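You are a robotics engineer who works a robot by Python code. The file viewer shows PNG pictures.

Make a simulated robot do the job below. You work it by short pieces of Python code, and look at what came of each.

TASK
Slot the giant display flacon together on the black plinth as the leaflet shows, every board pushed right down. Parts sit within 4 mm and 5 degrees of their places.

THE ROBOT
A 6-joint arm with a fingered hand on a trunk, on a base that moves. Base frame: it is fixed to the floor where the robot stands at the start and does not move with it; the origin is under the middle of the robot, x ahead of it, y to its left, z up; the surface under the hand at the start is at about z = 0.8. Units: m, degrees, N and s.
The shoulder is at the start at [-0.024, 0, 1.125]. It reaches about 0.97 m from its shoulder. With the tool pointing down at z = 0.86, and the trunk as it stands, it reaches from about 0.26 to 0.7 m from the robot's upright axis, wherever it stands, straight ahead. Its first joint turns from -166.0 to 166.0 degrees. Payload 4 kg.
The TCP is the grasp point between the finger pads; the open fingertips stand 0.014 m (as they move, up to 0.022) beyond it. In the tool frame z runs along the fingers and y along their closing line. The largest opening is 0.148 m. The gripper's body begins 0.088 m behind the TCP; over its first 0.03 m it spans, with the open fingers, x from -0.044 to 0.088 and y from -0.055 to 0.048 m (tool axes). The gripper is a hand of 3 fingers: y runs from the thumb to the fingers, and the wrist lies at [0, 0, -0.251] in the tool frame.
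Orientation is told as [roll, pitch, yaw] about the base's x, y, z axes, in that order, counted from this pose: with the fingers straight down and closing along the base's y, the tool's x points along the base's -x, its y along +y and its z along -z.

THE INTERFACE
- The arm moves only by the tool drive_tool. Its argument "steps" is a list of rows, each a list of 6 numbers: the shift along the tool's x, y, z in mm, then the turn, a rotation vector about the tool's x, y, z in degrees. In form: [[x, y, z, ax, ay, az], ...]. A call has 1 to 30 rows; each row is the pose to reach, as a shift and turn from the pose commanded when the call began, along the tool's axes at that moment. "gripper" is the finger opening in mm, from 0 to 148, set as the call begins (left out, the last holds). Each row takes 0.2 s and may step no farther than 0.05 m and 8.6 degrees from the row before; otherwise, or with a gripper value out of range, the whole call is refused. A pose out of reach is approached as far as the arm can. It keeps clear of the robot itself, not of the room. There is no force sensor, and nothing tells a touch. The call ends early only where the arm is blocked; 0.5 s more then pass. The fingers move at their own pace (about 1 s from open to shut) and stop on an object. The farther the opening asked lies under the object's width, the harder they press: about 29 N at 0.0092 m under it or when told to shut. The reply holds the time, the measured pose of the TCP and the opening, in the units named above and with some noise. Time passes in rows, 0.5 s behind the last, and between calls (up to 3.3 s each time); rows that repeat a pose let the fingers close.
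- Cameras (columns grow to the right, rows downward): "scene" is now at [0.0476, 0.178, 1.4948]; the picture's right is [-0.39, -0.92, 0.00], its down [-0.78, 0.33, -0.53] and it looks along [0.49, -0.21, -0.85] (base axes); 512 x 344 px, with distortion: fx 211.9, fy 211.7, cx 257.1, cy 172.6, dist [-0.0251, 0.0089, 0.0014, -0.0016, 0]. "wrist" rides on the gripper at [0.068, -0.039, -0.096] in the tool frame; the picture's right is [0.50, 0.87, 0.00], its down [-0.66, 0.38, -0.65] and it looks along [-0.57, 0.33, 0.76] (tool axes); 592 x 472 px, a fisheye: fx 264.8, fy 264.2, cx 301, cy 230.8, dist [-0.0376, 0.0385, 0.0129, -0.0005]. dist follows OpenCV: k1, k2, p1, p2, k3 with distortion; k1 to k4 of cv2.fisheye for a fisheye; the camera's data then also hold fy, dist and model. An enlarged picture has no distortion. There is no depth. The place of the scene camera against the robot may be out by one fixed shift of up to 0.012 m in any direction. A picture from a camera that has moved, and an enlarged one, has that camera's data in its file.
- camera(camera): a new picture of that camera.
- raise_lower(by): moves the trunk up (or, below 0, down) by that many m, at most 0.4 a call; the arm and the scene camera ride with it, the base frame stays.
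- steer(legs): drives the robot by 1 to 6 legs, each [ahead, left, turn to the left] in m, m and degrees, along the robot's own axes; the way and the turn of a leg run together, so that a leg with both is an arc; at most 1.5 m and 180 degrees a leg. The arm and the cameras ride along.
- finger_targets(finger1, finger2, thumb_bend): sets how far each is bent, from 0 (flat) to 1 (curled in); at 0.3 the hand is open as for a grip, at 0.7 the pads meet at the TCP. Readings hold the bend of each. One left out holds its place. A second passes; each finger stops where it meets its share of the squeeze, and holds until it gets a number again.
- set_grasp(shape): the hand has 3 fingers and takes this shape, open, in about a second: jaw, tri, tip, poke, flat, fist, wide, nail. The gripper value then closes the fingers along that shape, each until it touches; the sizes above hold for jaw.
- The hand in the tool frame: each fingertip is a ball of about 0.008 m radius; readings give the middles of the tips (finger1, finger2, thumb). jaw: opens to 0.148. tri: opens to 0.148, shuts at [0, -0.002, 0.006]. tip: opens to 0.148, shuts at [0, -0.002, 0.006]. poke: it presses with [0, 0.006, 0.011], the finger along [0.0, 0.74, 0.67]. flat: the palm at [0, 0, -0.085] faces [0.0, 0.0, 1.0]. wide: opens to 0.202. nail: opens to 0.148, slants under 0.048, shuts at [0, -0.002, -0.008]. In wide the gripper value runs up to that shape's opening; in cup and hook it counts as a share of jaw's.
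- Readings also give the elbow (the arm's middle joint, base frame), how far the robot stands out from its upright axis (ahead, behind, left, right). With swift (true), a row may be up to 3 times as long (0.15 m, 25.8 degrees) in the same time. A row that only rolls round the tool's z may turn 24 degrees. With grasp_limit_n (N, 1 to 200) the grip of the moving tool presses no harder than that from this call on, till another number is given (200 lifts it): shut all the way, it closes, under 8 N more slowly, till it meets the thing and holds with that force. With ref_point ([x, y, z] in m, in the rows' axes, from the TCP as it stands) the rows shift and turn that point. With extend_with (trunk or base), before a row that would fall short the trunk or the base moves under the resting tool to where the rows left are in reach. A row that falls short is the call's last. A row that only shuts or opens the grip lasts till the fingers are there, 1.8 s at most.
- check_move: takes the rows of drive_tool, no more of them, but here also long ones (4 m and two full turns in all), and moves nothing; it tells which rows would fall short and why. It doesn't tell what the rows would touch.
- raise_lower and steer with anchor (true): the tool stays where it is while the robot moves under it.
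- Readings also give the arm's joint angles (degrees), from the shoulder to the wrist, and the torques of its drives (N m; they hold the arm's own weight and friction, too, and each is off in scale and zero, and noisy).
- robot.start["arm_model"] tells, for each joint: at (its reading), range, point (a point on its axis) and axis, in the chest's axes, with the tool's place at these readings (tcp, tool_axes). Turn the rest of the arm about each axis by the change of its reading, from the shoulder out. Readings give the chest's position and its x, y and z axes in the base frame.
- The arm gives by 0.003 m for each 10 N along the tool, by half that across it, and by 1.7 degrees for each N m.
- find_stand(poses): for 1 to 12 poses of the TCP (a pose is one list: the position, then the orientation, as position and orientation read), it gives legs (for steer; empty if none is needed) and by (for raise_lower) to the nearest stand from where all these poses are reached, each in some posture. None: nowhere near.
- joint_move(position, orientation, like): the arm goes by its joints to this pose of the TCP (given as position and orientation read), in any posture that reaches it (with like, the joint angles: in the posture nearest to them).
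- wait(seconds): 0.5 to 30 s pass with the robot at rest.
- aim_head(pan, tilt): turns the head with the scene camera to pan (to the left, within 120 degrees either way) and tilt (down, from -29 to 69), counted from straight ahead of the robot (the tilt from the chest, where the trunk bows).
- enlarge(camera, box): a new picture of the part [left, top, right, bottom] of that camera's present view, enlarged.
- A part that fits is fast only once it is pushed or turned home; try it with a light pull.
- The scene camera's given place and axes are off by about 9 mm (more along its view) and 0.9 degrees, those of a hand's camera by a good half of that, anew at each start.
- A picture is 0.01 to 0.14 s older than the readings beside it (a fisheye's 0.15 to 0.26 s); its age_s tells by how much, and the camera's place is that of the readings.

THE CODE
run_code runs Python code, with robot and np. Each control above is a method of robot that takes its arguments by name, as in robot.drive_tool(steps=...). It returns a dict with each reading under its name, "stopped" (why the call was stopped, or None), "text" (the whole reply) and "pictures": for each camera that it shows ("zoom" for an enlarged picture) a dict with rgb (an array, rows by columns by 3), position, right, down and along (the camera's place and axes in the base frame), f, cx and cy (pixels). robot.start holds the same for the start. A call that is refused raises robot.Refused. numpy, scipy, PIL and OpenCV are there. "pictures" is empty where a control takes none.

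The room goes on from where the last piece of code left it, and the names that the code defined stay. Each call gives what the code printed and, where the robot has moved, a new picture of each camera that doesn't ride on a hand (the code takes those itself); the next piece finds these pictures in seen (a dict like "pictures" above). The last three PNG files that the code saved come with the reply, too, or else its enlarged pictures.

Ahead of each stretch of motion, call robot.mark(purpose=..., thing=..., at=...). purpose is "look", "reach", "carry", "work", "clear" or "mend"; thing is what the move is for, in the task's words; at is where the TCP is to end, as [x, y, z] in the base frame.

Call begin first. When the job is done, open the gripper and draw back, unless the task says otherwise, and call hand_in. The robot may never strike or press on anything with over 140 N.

Request:
begin()

```text
The code runs in /workdir/runs/start0.
t: 0.0
position: [0.3158, 0.1387, 1.052]
orientation: [0.0, 0.0, 0.1]
gripper_width: 0.1482
shape: jaw
bend: [0.3, 0.3, 0.3]
fingertips: [[0.0707, 0.0414, 0.0059], [-0.0705, 0.0409, 0.0064], [-0.0002, -0.0826, 0.0058]]
joint angles: [-24.1, -0.9, 0.0, 123.5, -4.0, 50.4, -63.5]
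joint torques: [-0.1, -9.71, 0.69, -5.89, 0.04, 0.01, -0.04]
elbow: [0.0525, 0.0124, 1.4948]
trunk travel left (down, up): [-0.275, 0.042]
robot x, y, heading: [-0.0004, 0.0009, -0.2]
stands out: [0.398, 0.278, 0.352, 0.26]
chest position: [-0.0539, -0.0001, 1.1307]
chest axes: [[0.9912, 0.0, -0.1322], [0.0, 1.0, 0.0], [0.1322, 0.0, 0.9912]]
head pan, tilt: [-23.1, 58.1]
at 0 s; pictures: scene
```

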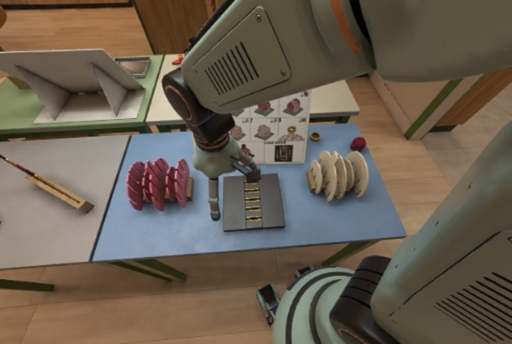

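```python
from PIL import Image
import json
print({k:(v if k!='pictures' else None) for k,v in robot.start.items() if k!='text'})
def save(p,name,s=1):
    im=Image.fromarray(p['rgb'].astype('uint8'))
    if s!=1: im=im.resize((int(im.width*s),int(im.height*s)),Image.LANCZOS)
    im.save(name)
def info(p): return {k:v for k,v in p.items() if k!='rgb'}
print(info(robot.start['pictures']['scene']))
r=robot.enlarge(camera='scene',box=[220,80,330,180]); save(r['pictures']['zoom'],'a.png'); print(info(r['pictures']['zoom']), r['pictures']['zoom']['rgb'].shape)
r=robot.enlarge(camera='scene',box=[115,140,215,230]); save(r['pictures']['zoom'],'b.png')
r=robot.enlarge(camera='scene',box=[295,120,395,210]); save(r['pictures']['zoom'],'c.png')
```

```text
{'stopped': None, 't': 0.0, 'position': [0.3158, 0.1387, 1.052], 'orientation': [0.0, 0.0, 0.1], 'gripper_width': 0.1482, 'shape': 'jaw', 'bend': [0.3, 0.3, 0.3], 'fingertips': [[0.0707, 0.0414, 0.0059], [-0.0705, 0.0409, 0.0064], [-0.0002, -0.0826, 0.0058]], 'joint angles': [-24.1, -0.9, 0.0, 123.5, -4.0, 50.4, -63.5], 'joint torques': [-0.1, -9.71, 0.69, -5.89, 0.04, 0.01, -0.04], 'elbow': [0.0525, 0.0124, 1.4948], 'trunk travel left (down, up)': [-0.275, 0.042], 'robot x, y, heading': [-0.0004, 0.0009, -0.2], 'stands out': [0.398, 0.278, 0.352, 0.26], 'chest position': [-0.0539, -0.0001, 1.1307], 'chest axes': [[0.9912, 0.0, -0.1322], [0.0, 1.0, 0.0], [0.1322, 0.0, 0.9912]], 'head pan, tilt': [-23.1, 58.1], 'pictures': None, 'arm_model': {'at': [-24.1, -0.86, 0.0, 123.55, -4.02, 50.43, -63.53], 'range': [[-164.0, 164.0], [-84.0, 118.0], [0.0, 0.0], [2.0, 147.0], [-164.0, 164.0], [-115.0, 115.0], [-172.0, 172.0]], 'point': [[0.03, 0.0, -0.1675], [0.03, 0.0, 0.0], [0.0285, -0.0007, 0.1123], [0.0596, 0.0132, 0.3749], [0.1633, 0.0596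, 0.3472], [0.3438, 0.1404, 0.2203], [0.3531, 0.1404, 0.1509]], 'axis': [[0.0, 0.0, -1.0], [-0.4083, 0.9128, 0.0], [0.0, 0.0, 0.0], [-0.4083, 0.9128, 0.0], [0.7683, 0.3437, -0.54], [-0.4419, 0.8951, -0.059], [0.1323, 0.0, -0.9912]], 'slides': [False, False, False, False, False, False, False], 'tcp': [0.377, 0.1404, -0.0282], 'tool_axes': [[-0.9912, 0.0, -0.1323], [0.0, 1.0, 0.0], [0.1323, 0.0, -0.9912]]}}
{'position': array([0.0476, 0.178 , 1.4948]), 'right': array([-0.3917, -0.9201,  0.    ]), 'down': array([-0.7812,  0.3325, -0.5283]), 'along': array([ 0.4861, -0.2069, -0.8491]), 'f': 211.9, 'cx': 257.1, 'cy': 172.6, 'fy': 211.7, 'dist': array([-0.0251,  0.0089,  0.0014, -0.0016,  0.    ]), 'model': 'radial', 'age_s': 0.029}
{'position': array([0.0476, 0.178 , 1.4948]), 'right': array([-0.3917, -0.9201,  0.    ]), 'down': array([-0.7812,  0.3325, -0.5283]), 'along': array([ 0.4861, -0.2069, -0.8491]), 'f': 724.2, 'cx': 193.6, 'cy': 320.1, 'age_s': 0.029} (346, 512, 3)
at 0 s; pictures: a.png, b.png, c.png
```

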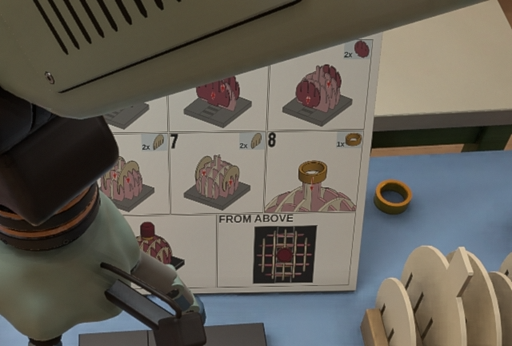

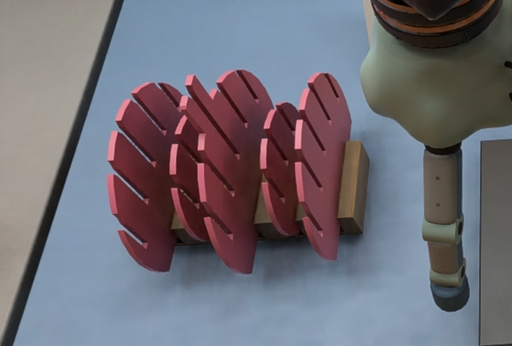

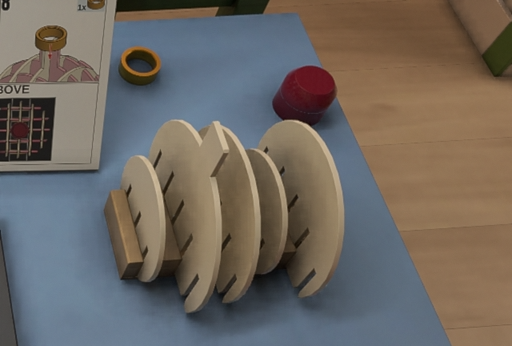

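```python
r=robot.camera(camera='wrist'); w0=r['pictures']['wrist']; save(w0,'a.png',2); print(info(w0))
r=robot.enlarge(camera='scene',box=[210,160,300,240]); save(r['pictures']['zoom'],'b.png',2)
r=robot.camera(camera='scene'); s0=r['pictures']['scene']; save(s0,'c.png',2)
```

```text
{'position': array([0.2482, 0.102 , 1.1486]), 'right': array([-0.5007,  0.8656, -0.001 ]), 'down': array([0.6535, 0.3788, 0.6554]), 'along': array([ 0.5677,  0.3275, -0.7553]), 'f': 264.8, 'cx': 301.0, 'cy': 230.8, 'fy': 264.2, 'dist': array([-0.0376,  0.0385,  0.0129, -0.0005]), 'model': 'fisheye', 'age_s': 0.164}
at 0 s; pictures: a.png, b.png, c.png
```

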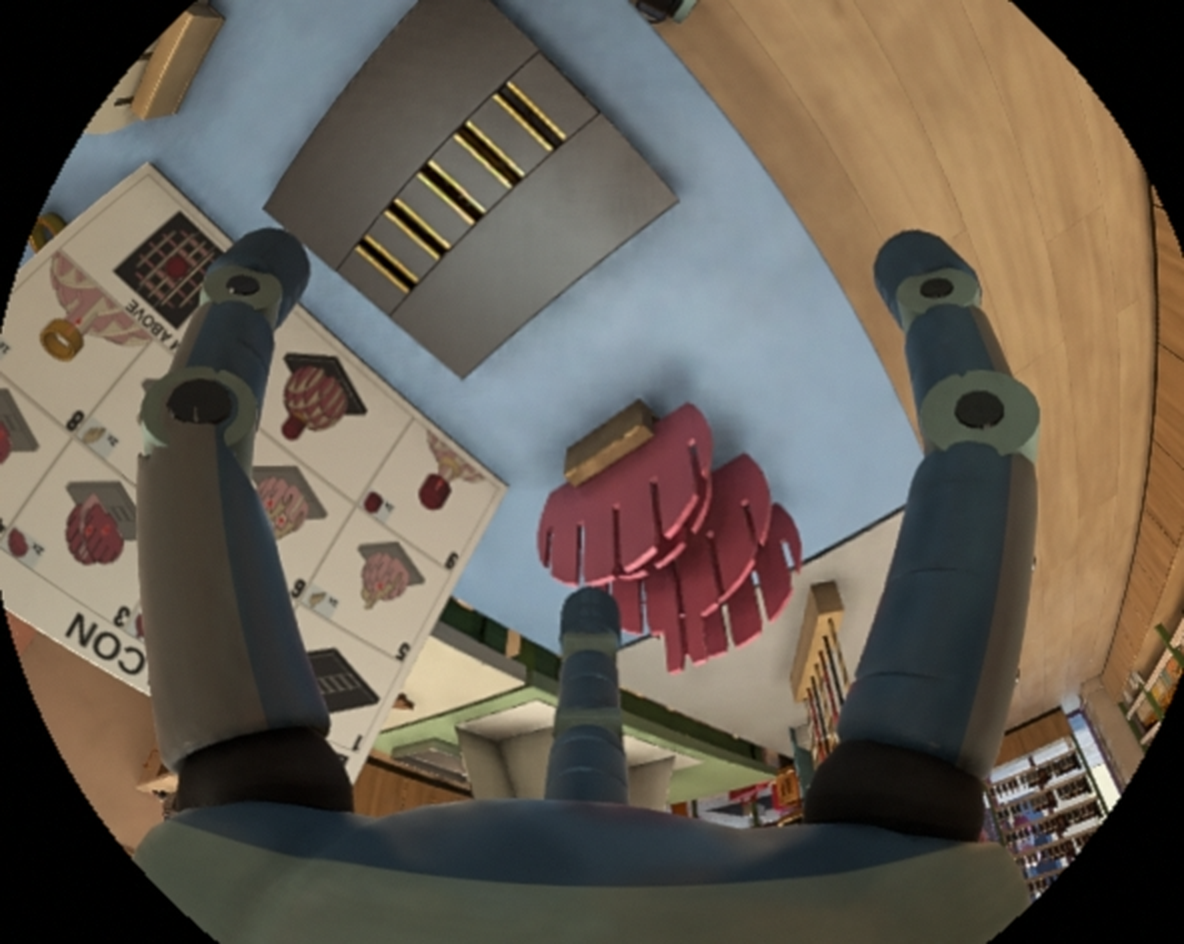

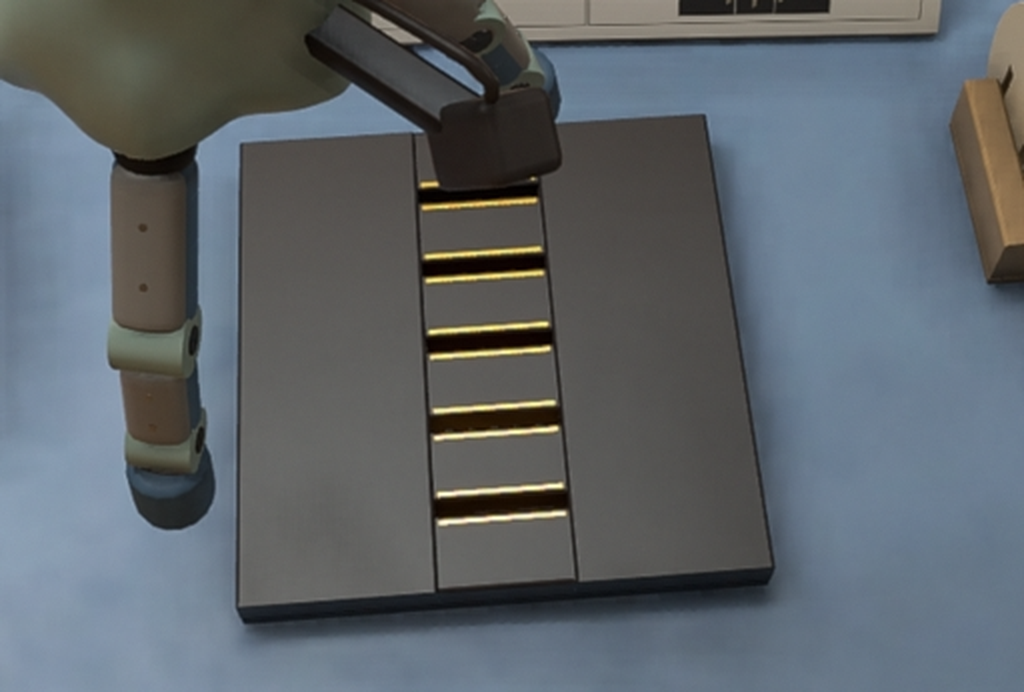

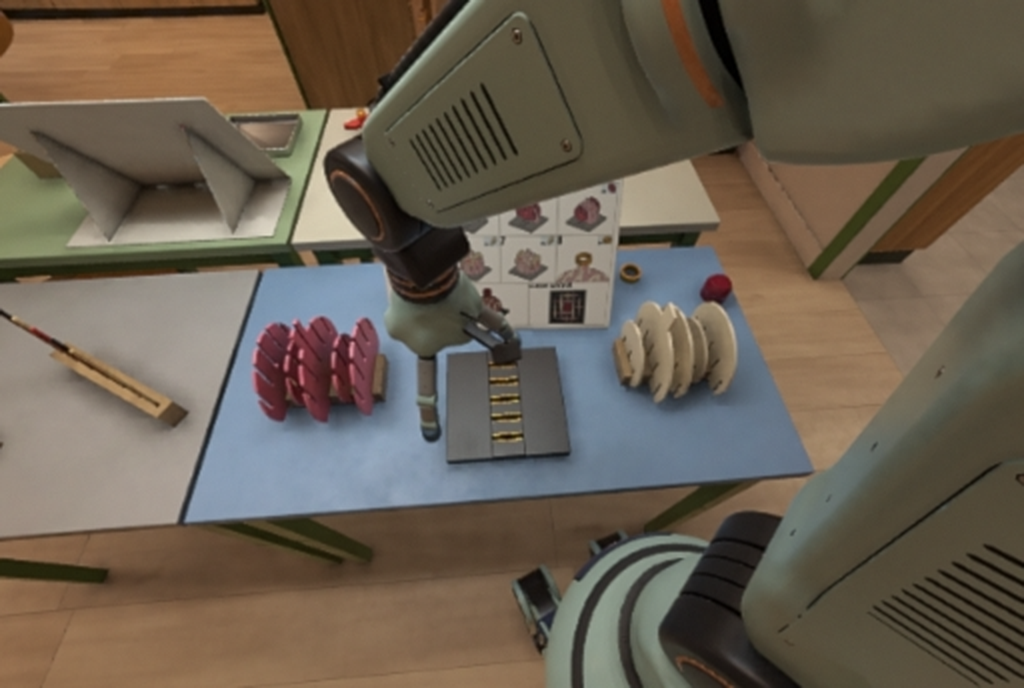

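```python
def zoom(cam,box,name=None,s=1,rot=0):
    r=robot.enlarge(camera=cam,box=[int(b) for b in box]); p=r['pictures']['zoom']
    if name:
        im=Image.fromarray(p['rgb'].astype('uint8'))
        if s!=1: im=im.resize((int(im.width*s),int(im.height*s)),Image.LANCZOS)
        if rot: im=im.rotate(rot,expand=True,resample=Image.BICUBIC)
        im.save(name)
    return p
p=zoom('wrist',[0,200,130,360],'a.png',1.5,150);print(info(p))
p=zoom('wrist',[120,160,260,390],'b.png',2,150)
p=zoom('wrist',[0,80,140,240],'c.png',1.5,150)
```

```text
{'position': array([0.2482, 0.102 , 1.1486]), 'right': array([-0.5007,  0.8656, -0.001 ]), 'down': array([0.6535, 0.3788, 0.6554]), 'along': array([ 0.5677,  0.3275, -0.7553]), 'f': 252.2, 'cx': 540.6, 'cy': 51.0, 'age_s': 0.164}
at 0 s; pictures: a.png, b.png, c.png
```

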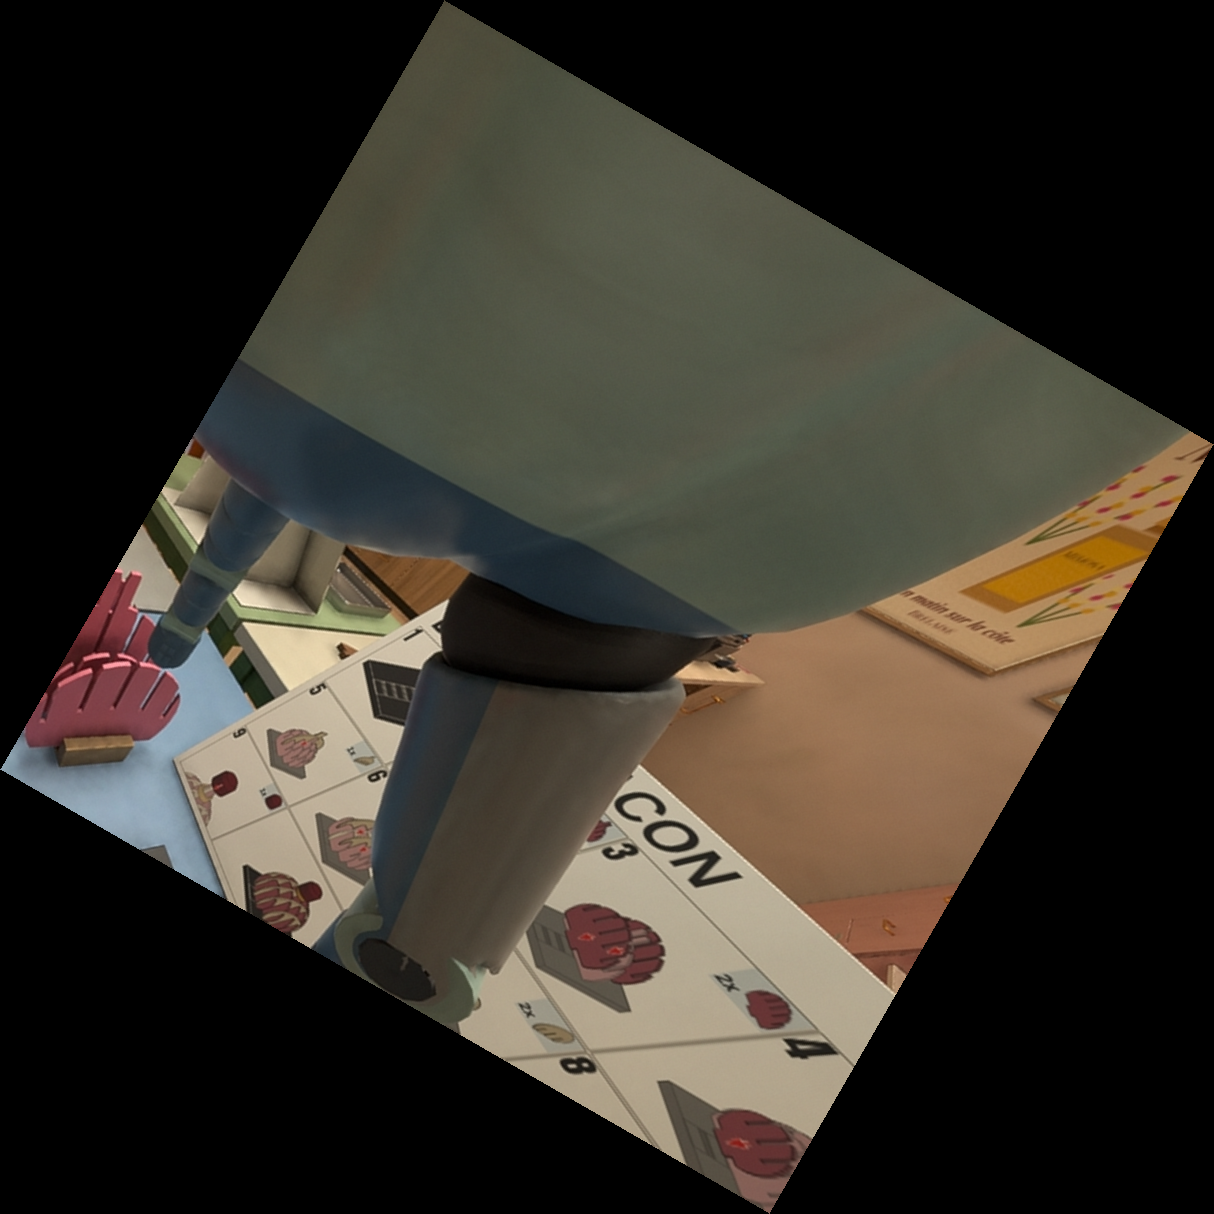

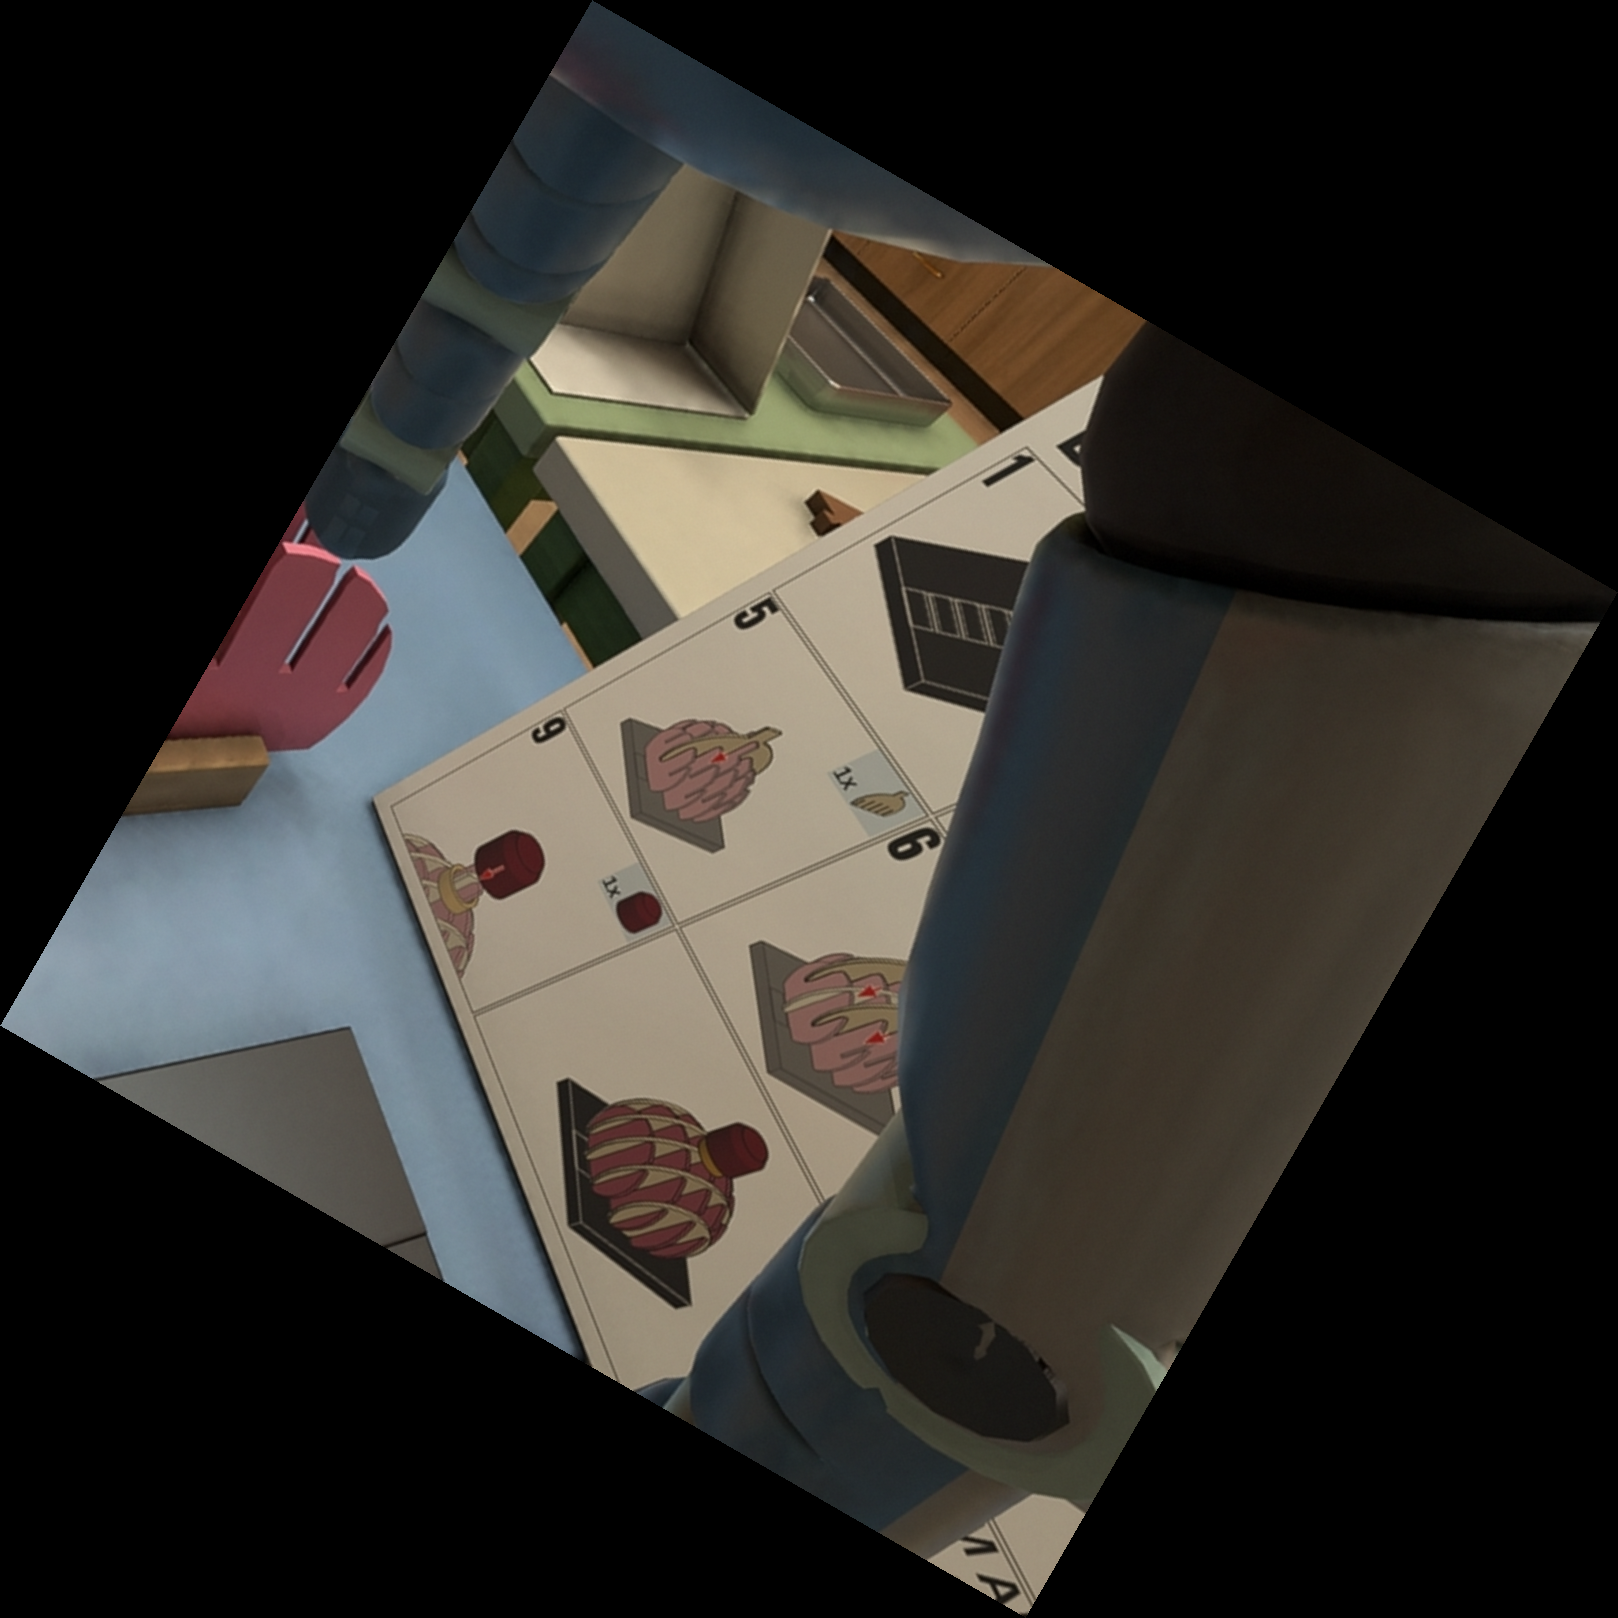

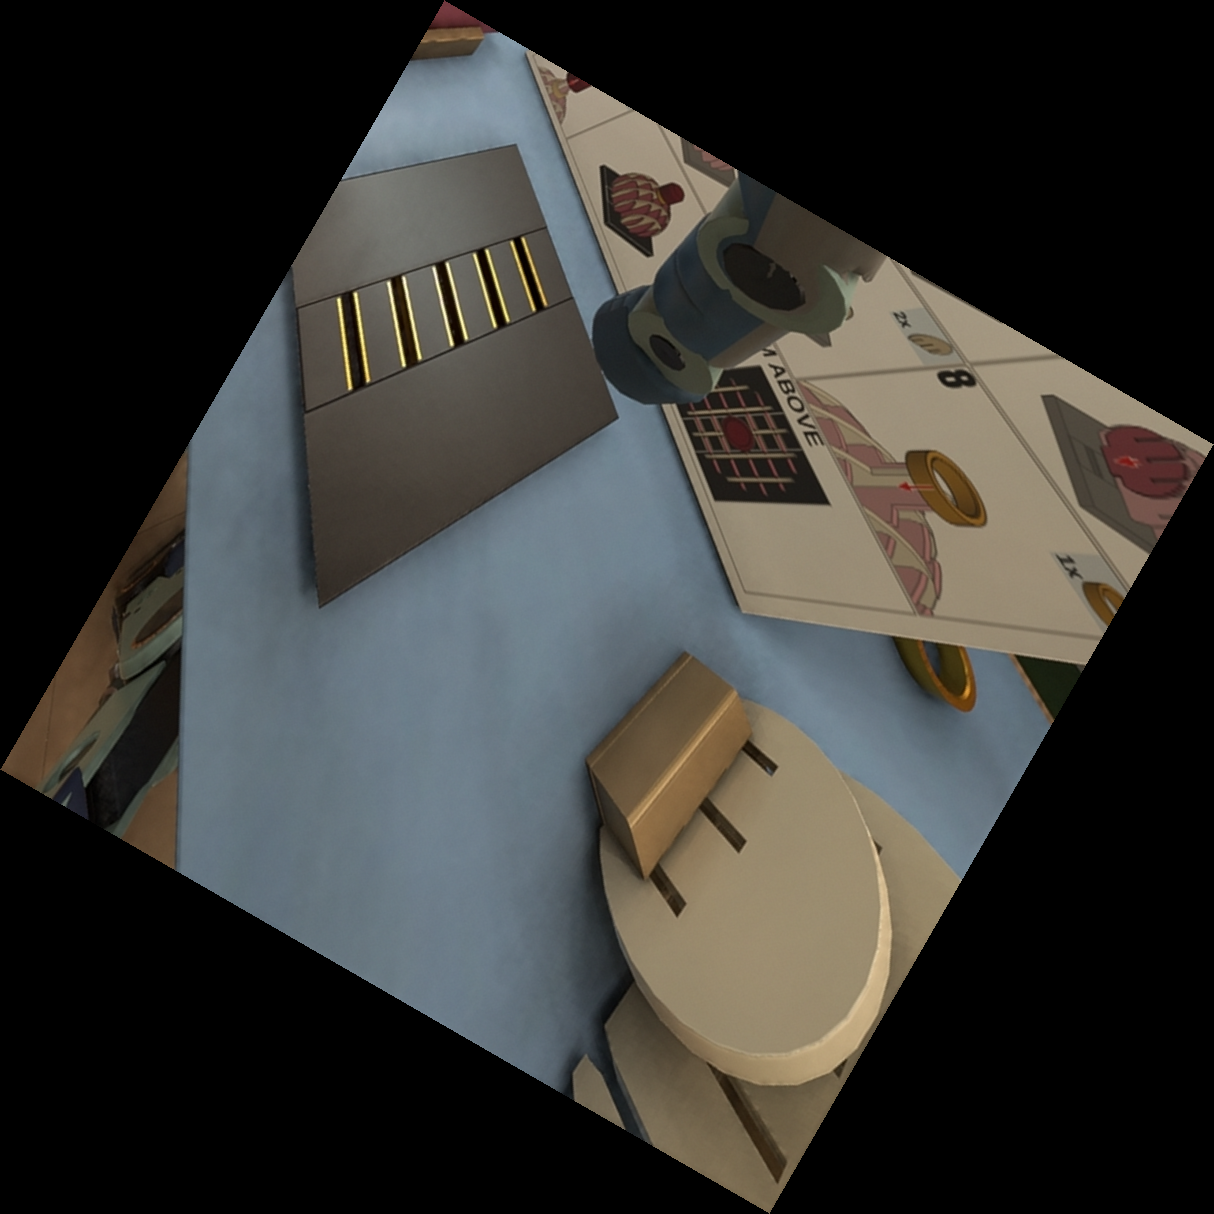

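```python
import cv2
from scipy.spatial.transform import Rotation as Rot
from scipy.optimize import least_squares
np.set_printoptions(precision=4,suppress=True,linewidth=150)
def camR(p):
    R=np.array([p['right'],p['down'],p['along']],float).T
    u,s,vt=np.linalg.svd(R); return u@vt
def Kmat(p): return np.array([[p['f'],0,p['cx']],[0,p.get('fy',p['f']),p['cy']],[0,0,1.]])
def rays_cam(p,uv):
    uv=np.array(uv,float).reshape(-1,2)
    m=p.get('model')
    x=(uv[:,0]-p['cx'])/p['f']; y=(uv[:,1]-p['cy'])/p.get('fy',p['f'])
    if m=='fisheye':
        rd=np.hypot(x,y); th=rd.copy(); k=p['dist']
        for i in range(30):
            t2=th*th
            f=th*(1+k[0]*t2+k[1]*t2**2+k[2]*t2**3+k[3]*t2**4)-rd
            th-=f/(1+3*k[0]*t2+5*k[1]*t2**2+7*k[2]*t2**3+9*k[3]*t2**4)
        s=np.sin(th)/np.maximum(rd,1e-9)
        d=np.c_[x*s,y*s,np.cos(th)]
    else:
        if m=='radial':
            q=cv2.undistortPoints(uv.reshape(-1,1,2),Kmat(p),np.array(p['dist'],float)).reshape(-1,2); x,y=q.T
        d=np.c_[x,y,np.ones(len(x))]
    return d/np.linalg.norm(d,axis=1)[:,None]
def rays(p,uv): return rays_cam(p,uv)@camR(p).T
def proj_cam(p,c):
    m=p.get('model')
    if m=='fisheye':
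        r=np.hypot(c[:,0],c[:,1]); th=np.arctan2(r,c[:,2]); k=p['dist'];t2=th*th
        rd=th*(1+k[0]*t2+k[1]*t2**2+k[2]*t2**3+k[3]*t2**4)
        x=c[:,0]/np.maximum(r,1e-9)*rd; y=c[:,1]/np.maximum(r,1e-9)*rd
    else:
        x=c[:,0]/c[:,2]; y=c[:,1]/c[:,2]
        if m=='radial':
            k1,k2,p1,p2,k3=p['dist']; r2=x*x+y*y; g=1+k1*r2+k2*r2**2+k3*r2**3
            x,y=x*g+2*p1*x*y+p2*(r2+2*x*x), y*g+p1*(r2+2*y*y)+2*p2*x*y
    return np.c_[x*p['f']+p['cx'],y*p.get('fy',p['f'])+p['cy']]
def proj(p,P):
    P=np.array(P,float).reshape(-1,3)
    return proj_cam(p,(P-p['position'])@camR(p))
def onz(p,uv,z):
    d=rays(p,uv); t=(z-p['position'][2])/d[:,2]; return p['position']+d*t[:,None]
def tri(obs):
    A=np.zeros((3,3));b=np.zeros(3);L=[]
    for p,uv in obs:
        d=rays(p,uv)[0]; M=np.eye(3)-np.outer(d,d); A+=M; b+=M@p['position']; L.append((M,p['position']))
    X=np.linalg.solve(A,b); return X,[round(1000*np.linalg.norm(M@(X-o)),1) for M,o in L]
zp=zoom('scene',[210,160,300,240])
cs=np.array([[241,144],[705,115],[773,567],[237,607]])/2
cw=np.array([[463,379],[263,208],None or [0,0],[679,201]])/2
for i in (0,1,3): print(tri([(zp,cs[i]),(w0,cw[i])]))
for z in (0.8,0.81,0.82): print(z,onz(zp,cs,z))
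print('table',onz(s0,np.array([[185,523],[812,473],[713,247],[262,270]])/2,0.8))
```

```text
(array([0.544 , 0.1224, 0.7089]), [np.float64(9.2), np.float64(9.2)])
(array([ 0.364 , -0.0285,  0.9026]), [np.float64(5.6), np.float64(5.6)])
(array([0.2977, 0.1988, 0.7462]), [np.float64(3.7), np.float64(3.7)])
0.8 [[ 0.4784  0.1334  0.8   ]
 [ 0.4115 -0.0624  0.8   ]
 [ 0.2158  0.0037  0.8   ]
 [ 0.2823  0.1998  0.8   ]]
0.81 [[ 0.4722  0.134   0.81  ]
 [ 0.4062 -0.0589  0.81  ]
 [ 0.2133  0.0062  0.81  ]
 [ 0.2789  0.1995  0.81  ]]
0.82 [[ 0.466   0.1347  0.82  ]
 [ 0.401  -0.0554  0.82  ]
 [ 0.2109  0.0087  0.82  ]
 [ 0.2755  0.1992  0.82  ]]
table [[ 0.3471  0.6023  0.8   ]
 [ 0.0259 -0.3458  0.8   ]
 [ 0.5109 -0.5123  0.8   ]
 [ 0.8405  0.4399  0.8   ]]
at 0 s; pictures: 011_zoom.png
```

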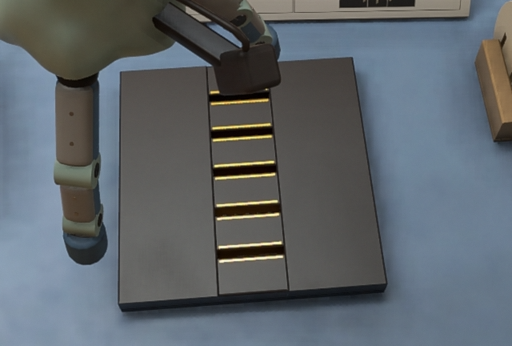

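```python
for z in (0.8,0.81,0.82): print(z,onz(w0,cw[[0,1,3]],z))
zw=zoom('wrist',[150,10,340,190],'a.png',2); print(info(zw))
```

```text
0.8 [[ 0.4903  0.1145  0.8   ]
 [ 0.4211 -0.086   0.8   ]
 [ 0.2889  0.1834  0.8   ]]
0.81 [[ 0.4833  0.1141  0.81  ]
 [ 0.4162 -0.0806  0.81  ]
 [ 0.2877  0.181   0.81  ]]
0.82 [[ 0.4764  0.1138  0.82  ]
 [ 0.4112 -0.0752  0.82  ]
 [ 0.2865  0.1787  0.82  ]]
{'position': array([0.2482, 0.102 , 1.1486]), 'right': array([-0.5007,  0.8656, -0.001 ]), 'down': array([0.6535, 0.3788, 0.6554]), 'along': array([ 0.5677,  0.3275, -0.7553]), 'f': 525.8, 'cx': 473.9, 'cy': 674.4, 'age_s': 0.164}
at 0 s; pictures: a.png
```

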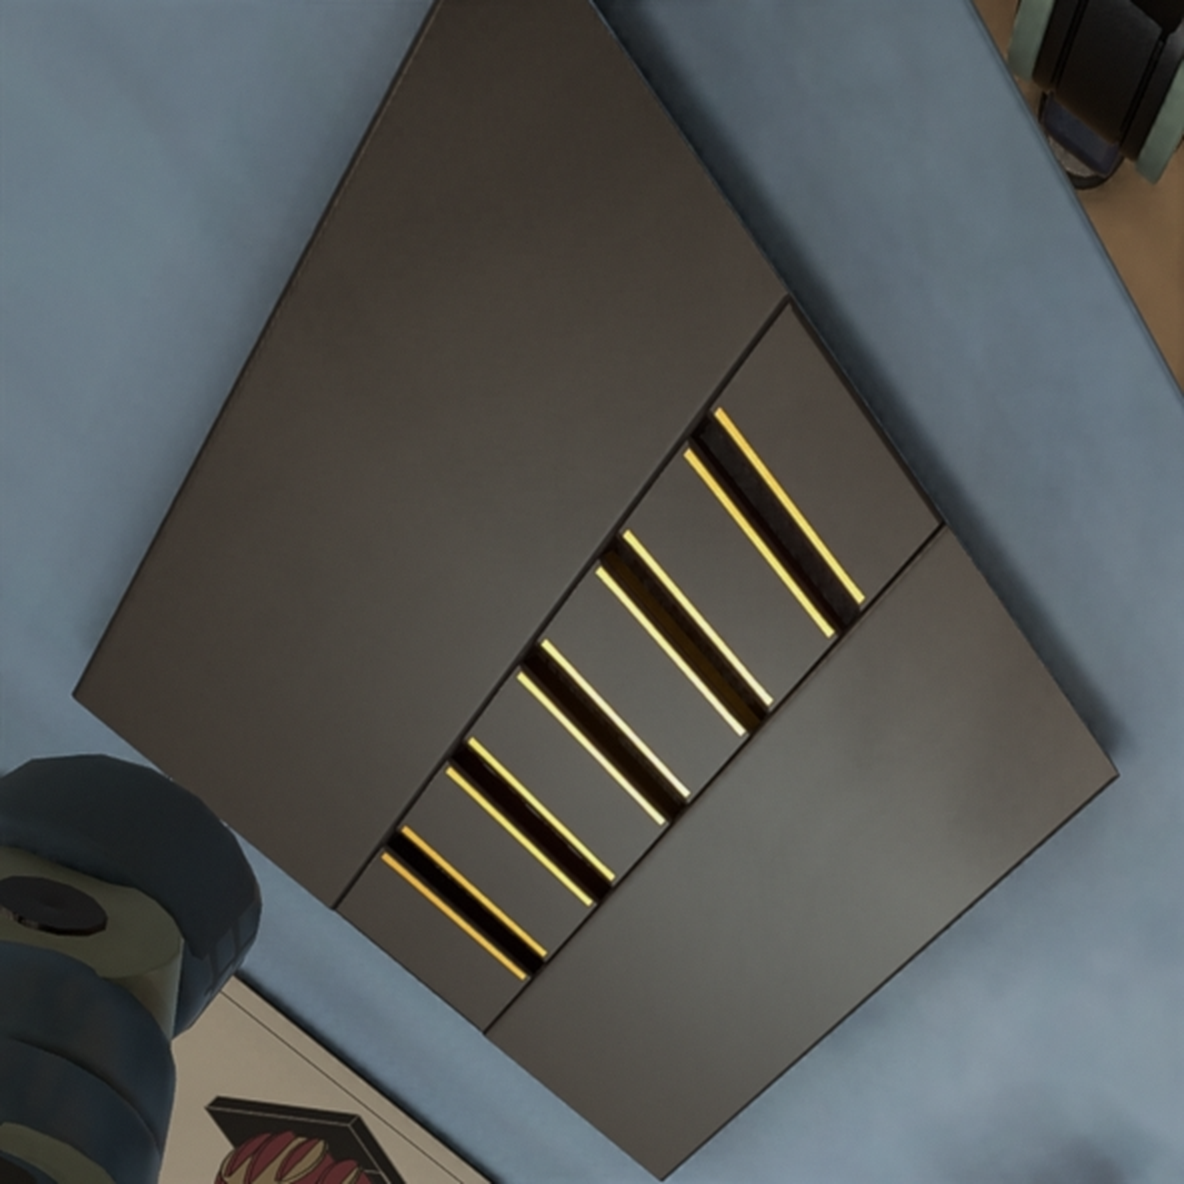

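```python
for i in range(4):
    r=robot.camera(camera='wrist'); p=r['pictures']['wrist']
    print(r.keys() if i==0 else '', r.get('position'),r.get('orientation'),p['position'],p['right'],p['along'],r.get('t'))
print(r['text'])
print(robot.check_move(steps=[[0,0,0,0,0,0]])['text'])
print([m for m in dir(robot) if not m.startswith('_')])
```

```text
dict_keys(['stopped', 'text', 'taken', 'pictures']) None None [0.2482 0.102  1.1486] [-0.5007  0.8656 -0.001 ] [ 0.5677  0.3275 -0.7553] None
 None None [0.2482 0.102  1.1486] [-0.5007  0.8656 -0.001 ] [ 0.5677  0.3275 -0.7553] None
 None None [0.2482 0.102  1.1486] [-0.5007  0.8656 -0.001 ] [ 0.5677  0.3275 -0.7553] None
 None None [0.2482 0.102  1.1486] [-0.5007  0.8656 -0.001 ] [ 0.5677  0.3275 -0.7553] None
taken
every row is in reach
fingertips at the last pose, as now bent (base frame): [[0.245, 0.181, 1.046], [0.387, 0.181, 1.046], [0.316, 0.058, 1.046]]
['Refused', 'start']
at 0 s; pictures: scene
```

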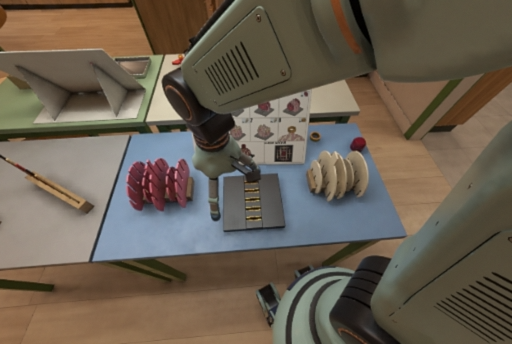

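```python
zwp=zoom('wrist',[262,192,408,342],'a.png',2); print(info(zwp))
zsp=zoom('scene',[118,150,203,218],'b.png',2.3); print(info(zsp))
zsc=zoom('scene',[298,128,383,208],'c.png',2.3); print(info(zsc))
```

```text
{'position': array([0.2482, 0.102 , 1.1486]), 'right': array([-0.5007,  0.8656, -0.001 ]), 'down': array([0.6535, 0.3788, 0.6554]), 'along': array([ 0.5677,  0.3275, -0.7553]), 'f': 927.0, 'cx': 155.4, 'cy': 145.8, 'age_s': 0.164}
{'position': array([0.0476, 0.178 , 1.4948]), 'right': array([-0.3917, -0.9201,  0.    ]), 'down': array([-0.7812,  0.3325, -0.5283]), 'along': array([ 0.4861, -0.2069, -0.8491]), 'f': 1067.6, 'cx': 745.0, 'cy': 115.5, 'age_s': 0.029}
{'position': array([0.0476, 0.178 , 1.4948]), 'right': array([-0.3917, -0.9201,  0.    ]), 'down': array([-0.7812,  0.3325, -0.5283]), 'along': array([ 0.4861, -0.2069, -0.8491]), 'f': 905.3, 'cx': -103.8, 'cy': 193.2, 'age_s': 0.029}
at 0 s; pictures: a.png, b.png, c.png
```

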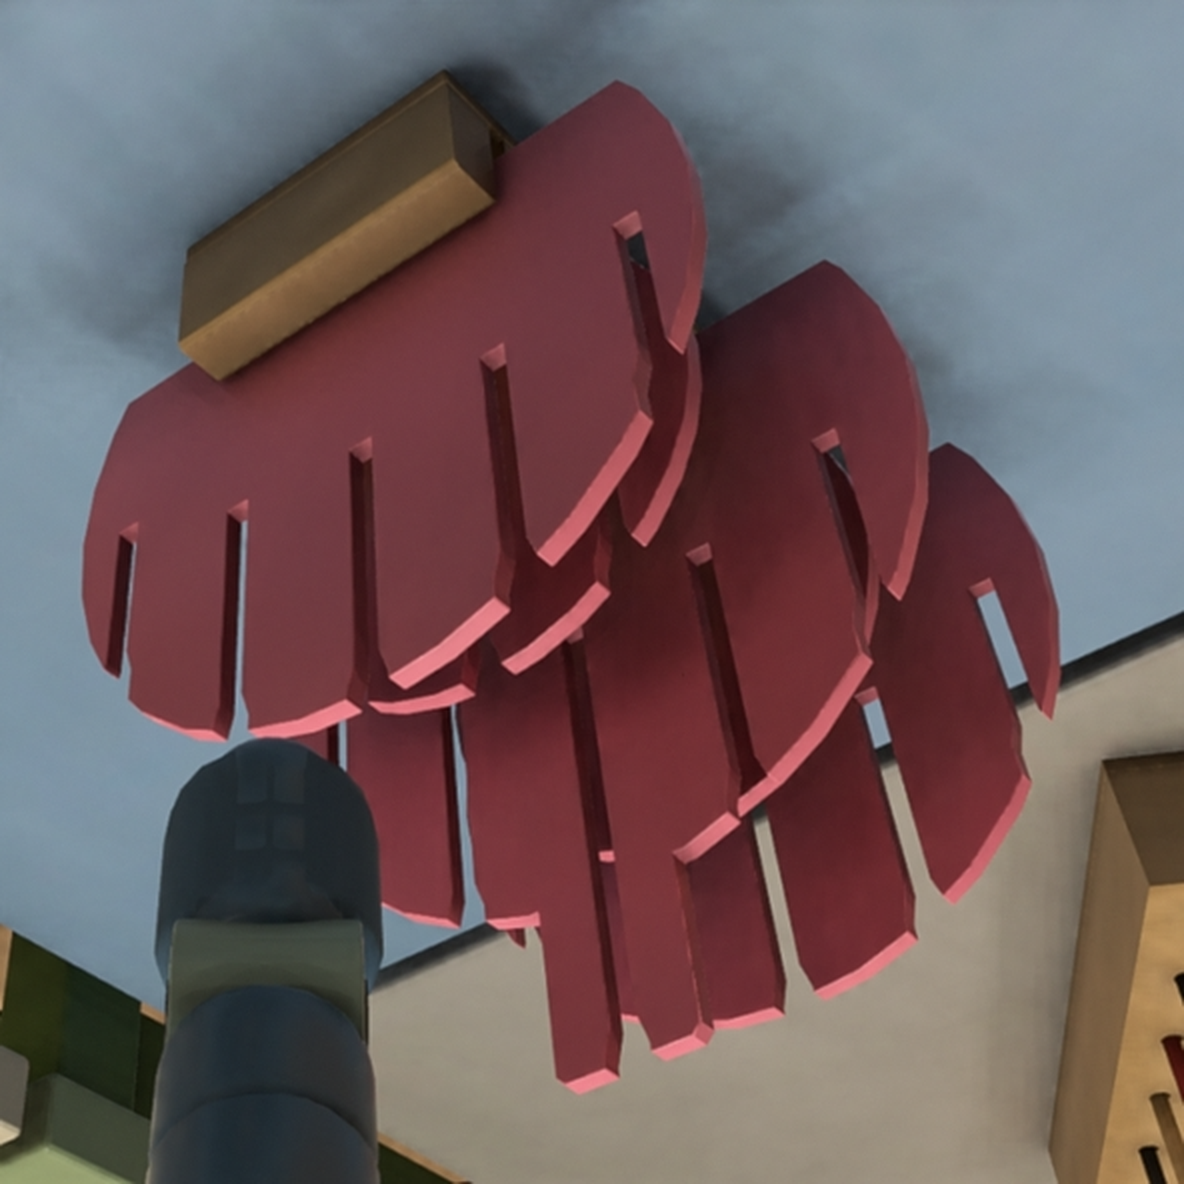

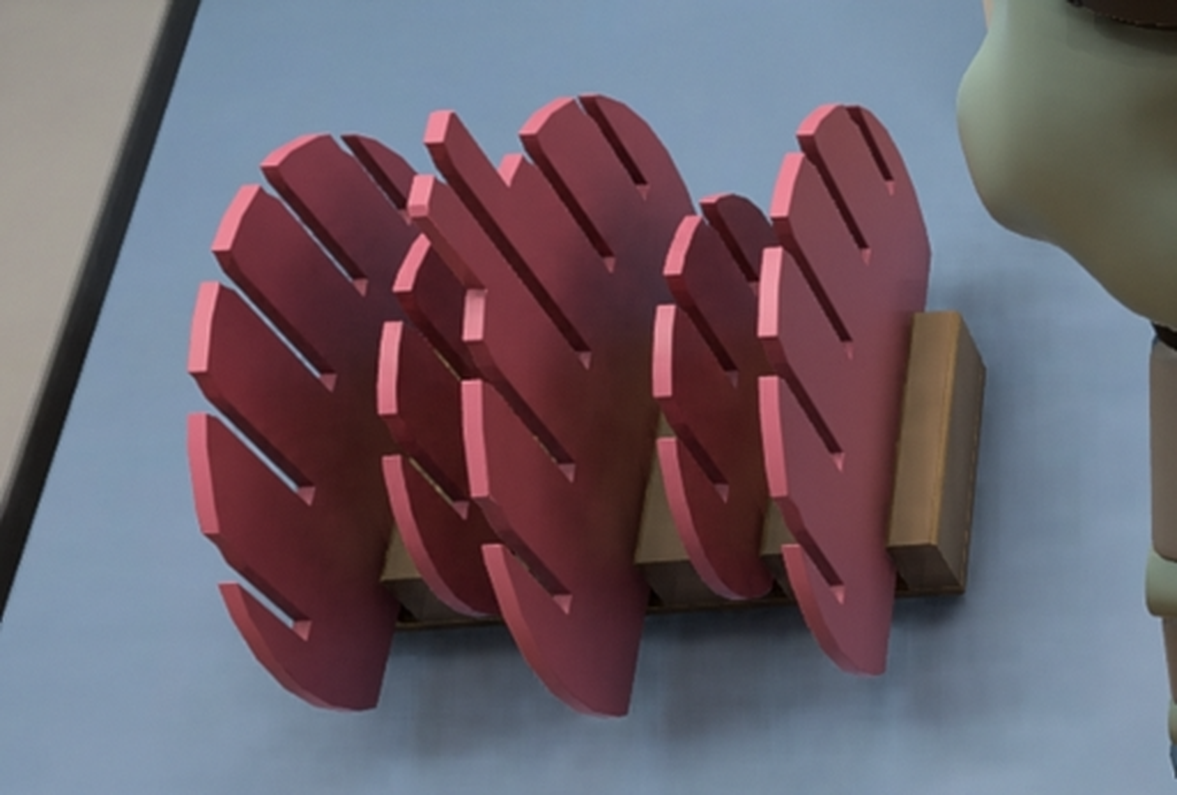

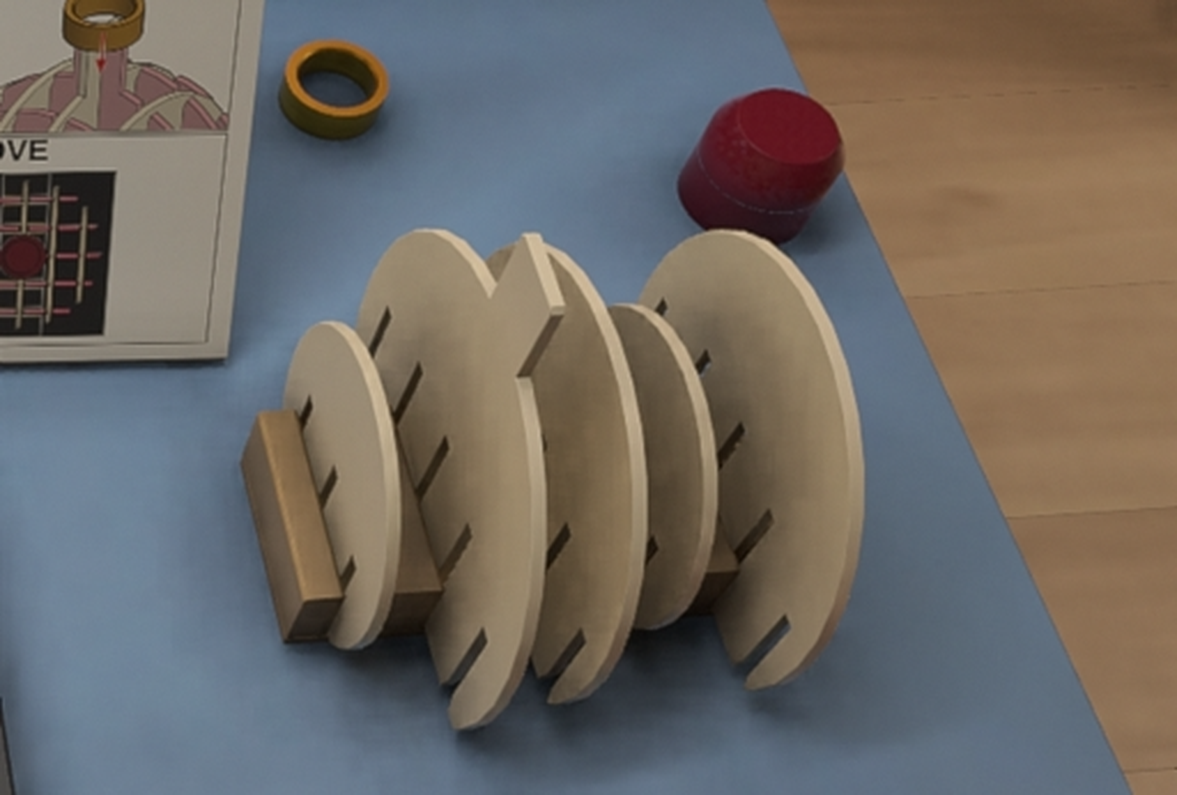

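```python
W=[(625,217),(492,350),(360,442),(237,505),(129,527),(823,434),(697,547),(709,1021),(651,1049),(612,1068),(558,1079),(617,81),(826,261),(455,161),(179,343),(444,70)]
S=[(842,596),(842,462),(851,350),(867,256),(892,188),(568,604),(572,471),(426,206),(434,176),(443,141),(452,111),(884,673),(626,715),(936,544),(961,313),(964,592)]
ang=np.radians(-18.7); U=np.array([np.cos(ang),np.sin(ang),0]); V=np.array([-np.sin(ang),np.cos(ang),0]); Z=np.array([0,0,1.])
for w,s in zip(W,S):
    X,e=tri([(zwp,np.array(w)/2),(zsp,np.array(s)/2.3)]); print(X,round(X@U,4),round(X@V,4),e)
```

```text
[0.4417 0.301  0.8075] 0.3218 0.4267 [np.float64(4.9), np.float64(4.9)]
[0.476  0.2866 0.8278] 0.3589 0.4241 [np.float64(6.4), np.float64(6.4)]
[0.5105 0.2731 0.8347] 0.396 0.4223 [np.float64(7.6), np.float64(7.6)]
[0.5431 0.2592 0.8353] 0.4313 0.4197 [np.float64(8.7), np.float64(8.7)]
[0.5746 0.2458 0.8244] 0.4655 0.4171 [np.float64(9.7), np.float64(9.7)]
[0.4609 0.3726 0.8262] 0.3171 0.5007 [np.float64(5.4), np.float64(5.4)]
[0.4957 0.3592 0.8417] 0.3544 0.4992 [np.float64(6.3), np.float64(6.3)]
[0.5052 0.346  0.9643] 0.3676 0.4897 [np.float64(5.9), np.float64(5.9)]
[0.5153 0.3415 0.9654] 0.3786 0.4887 [np.float64(8.0), np.float64(8.0)]
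[0.5234 0.3372 0.9674] 0.3877 0.4872 [np.float64(7.5), np.float64(7.5)]
[0.5354 0.3338 0.965 ] 0.4001 0.4878 [np.float64(8.4), np.float64(8.4)]
[0.4396 0.3047 0.7526] 0.3187 0.4295 [np.float64(4.2), np.float64(4.2)]
[0.4505 0.3798 0.7673] 0.305 0.5041 [np.float64(4.9), np.float64(4.9)]
[0.4703 0.2754 0.7692] 0.3571 0.4117 [np.float64(5.5), np.float64(5.5)]
[0.5492 0.2425 0.7795] 0.4424 0.4058 [np.float64(8.7), np.float64(8.7)]
[0.4756 0.2778 0.7207] 0.3614 0.4156 [np.float64(4.8), np.float64(4.8)]
at 0 s; pictures: none, as the robot has not moved
```

```python
from PIL import ImageDraw
R0=np.diag([-1.,1,-1])
def Rtool(rpy): return Rot.from_euler('xyz',rpy,degrees=True).as_matrix()@R0
tcp0=np.array([0.3160,0.1404,1.052]); Rt0=Rtool([0,0,0])
print('cam in tool',Rt0.T@(w0['position']-tcp0), Rt0.T@camR(w0))
tips=np.array([[0.071,0.041,0.006],[-0.071,0.041,0.006],[0,-0.082,0.006]])
tipsW=tcp0+tips@Rt0.T
def overlay(p,name,s=2,pts=(),lines=(),circles=(),crop=None):
    im=Image.fromarray(p['rgb'].astype('uint8')); im=im.resize((int(im.width*s),int(im.height*s)),Image.LANCZOS); d=ImageDraw.Draw(im)
    f=lambda P:(proj(p,P)+0.5)*s
    for P in pts:
        x,y=f(P)[0]; d.line([x-4,y,x+4,y],fill=(0,255,0)); d.line([x,y-4,x,y+4],fill=(0,255,0))
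    for L in lines:
        col=(0,255,0)
        if isinstance(L,tuple): L,col=L
        L=np.array(L); Q=np.vstack([np.linspace(L[i],L[i+1],6) for i in range(len(L)-1)])
        d.line([tuple(q) for q in f(Q)],fill=col)
    for P,r in circles:
        v=P-p['position']; v/=np.linalg.norm(v); a=np.cross(v,[0.3,0.5,0.1]); a/=np.linalg.norm(a); b=np.cross(v,a)
        t=np.linspace(0,2*np.pi,40); d.line([tuple(q) for q in f(P+r*(np.outer(np.cos(t),a)+np.outer(np.sin(t),b)))],fill=(255,255,0))
    if crop: im=im.crop(crop)
    im.save(name)
overlay(w0,'a.png',2,pts=tipsW,circles=[(t,0.008) for t in tipsW],crop=(100,150,1100,850))
zh=zoom('scene',[180,120,280,225])
overlay(zh,'b.png',2,pts=tipsW,circles=[(t,0.008) for t in tipsW])
```

```text
cam in tool [ 0.0678 -0.0384 -0.0966] [[ 0.5007 -0.6535 -0.5677]
 [ 0.8656  0.3788  0.3275]
 [ 0.001  -0.6554  0.7553]]
at 0 s; pictures: a.png, b.png
```

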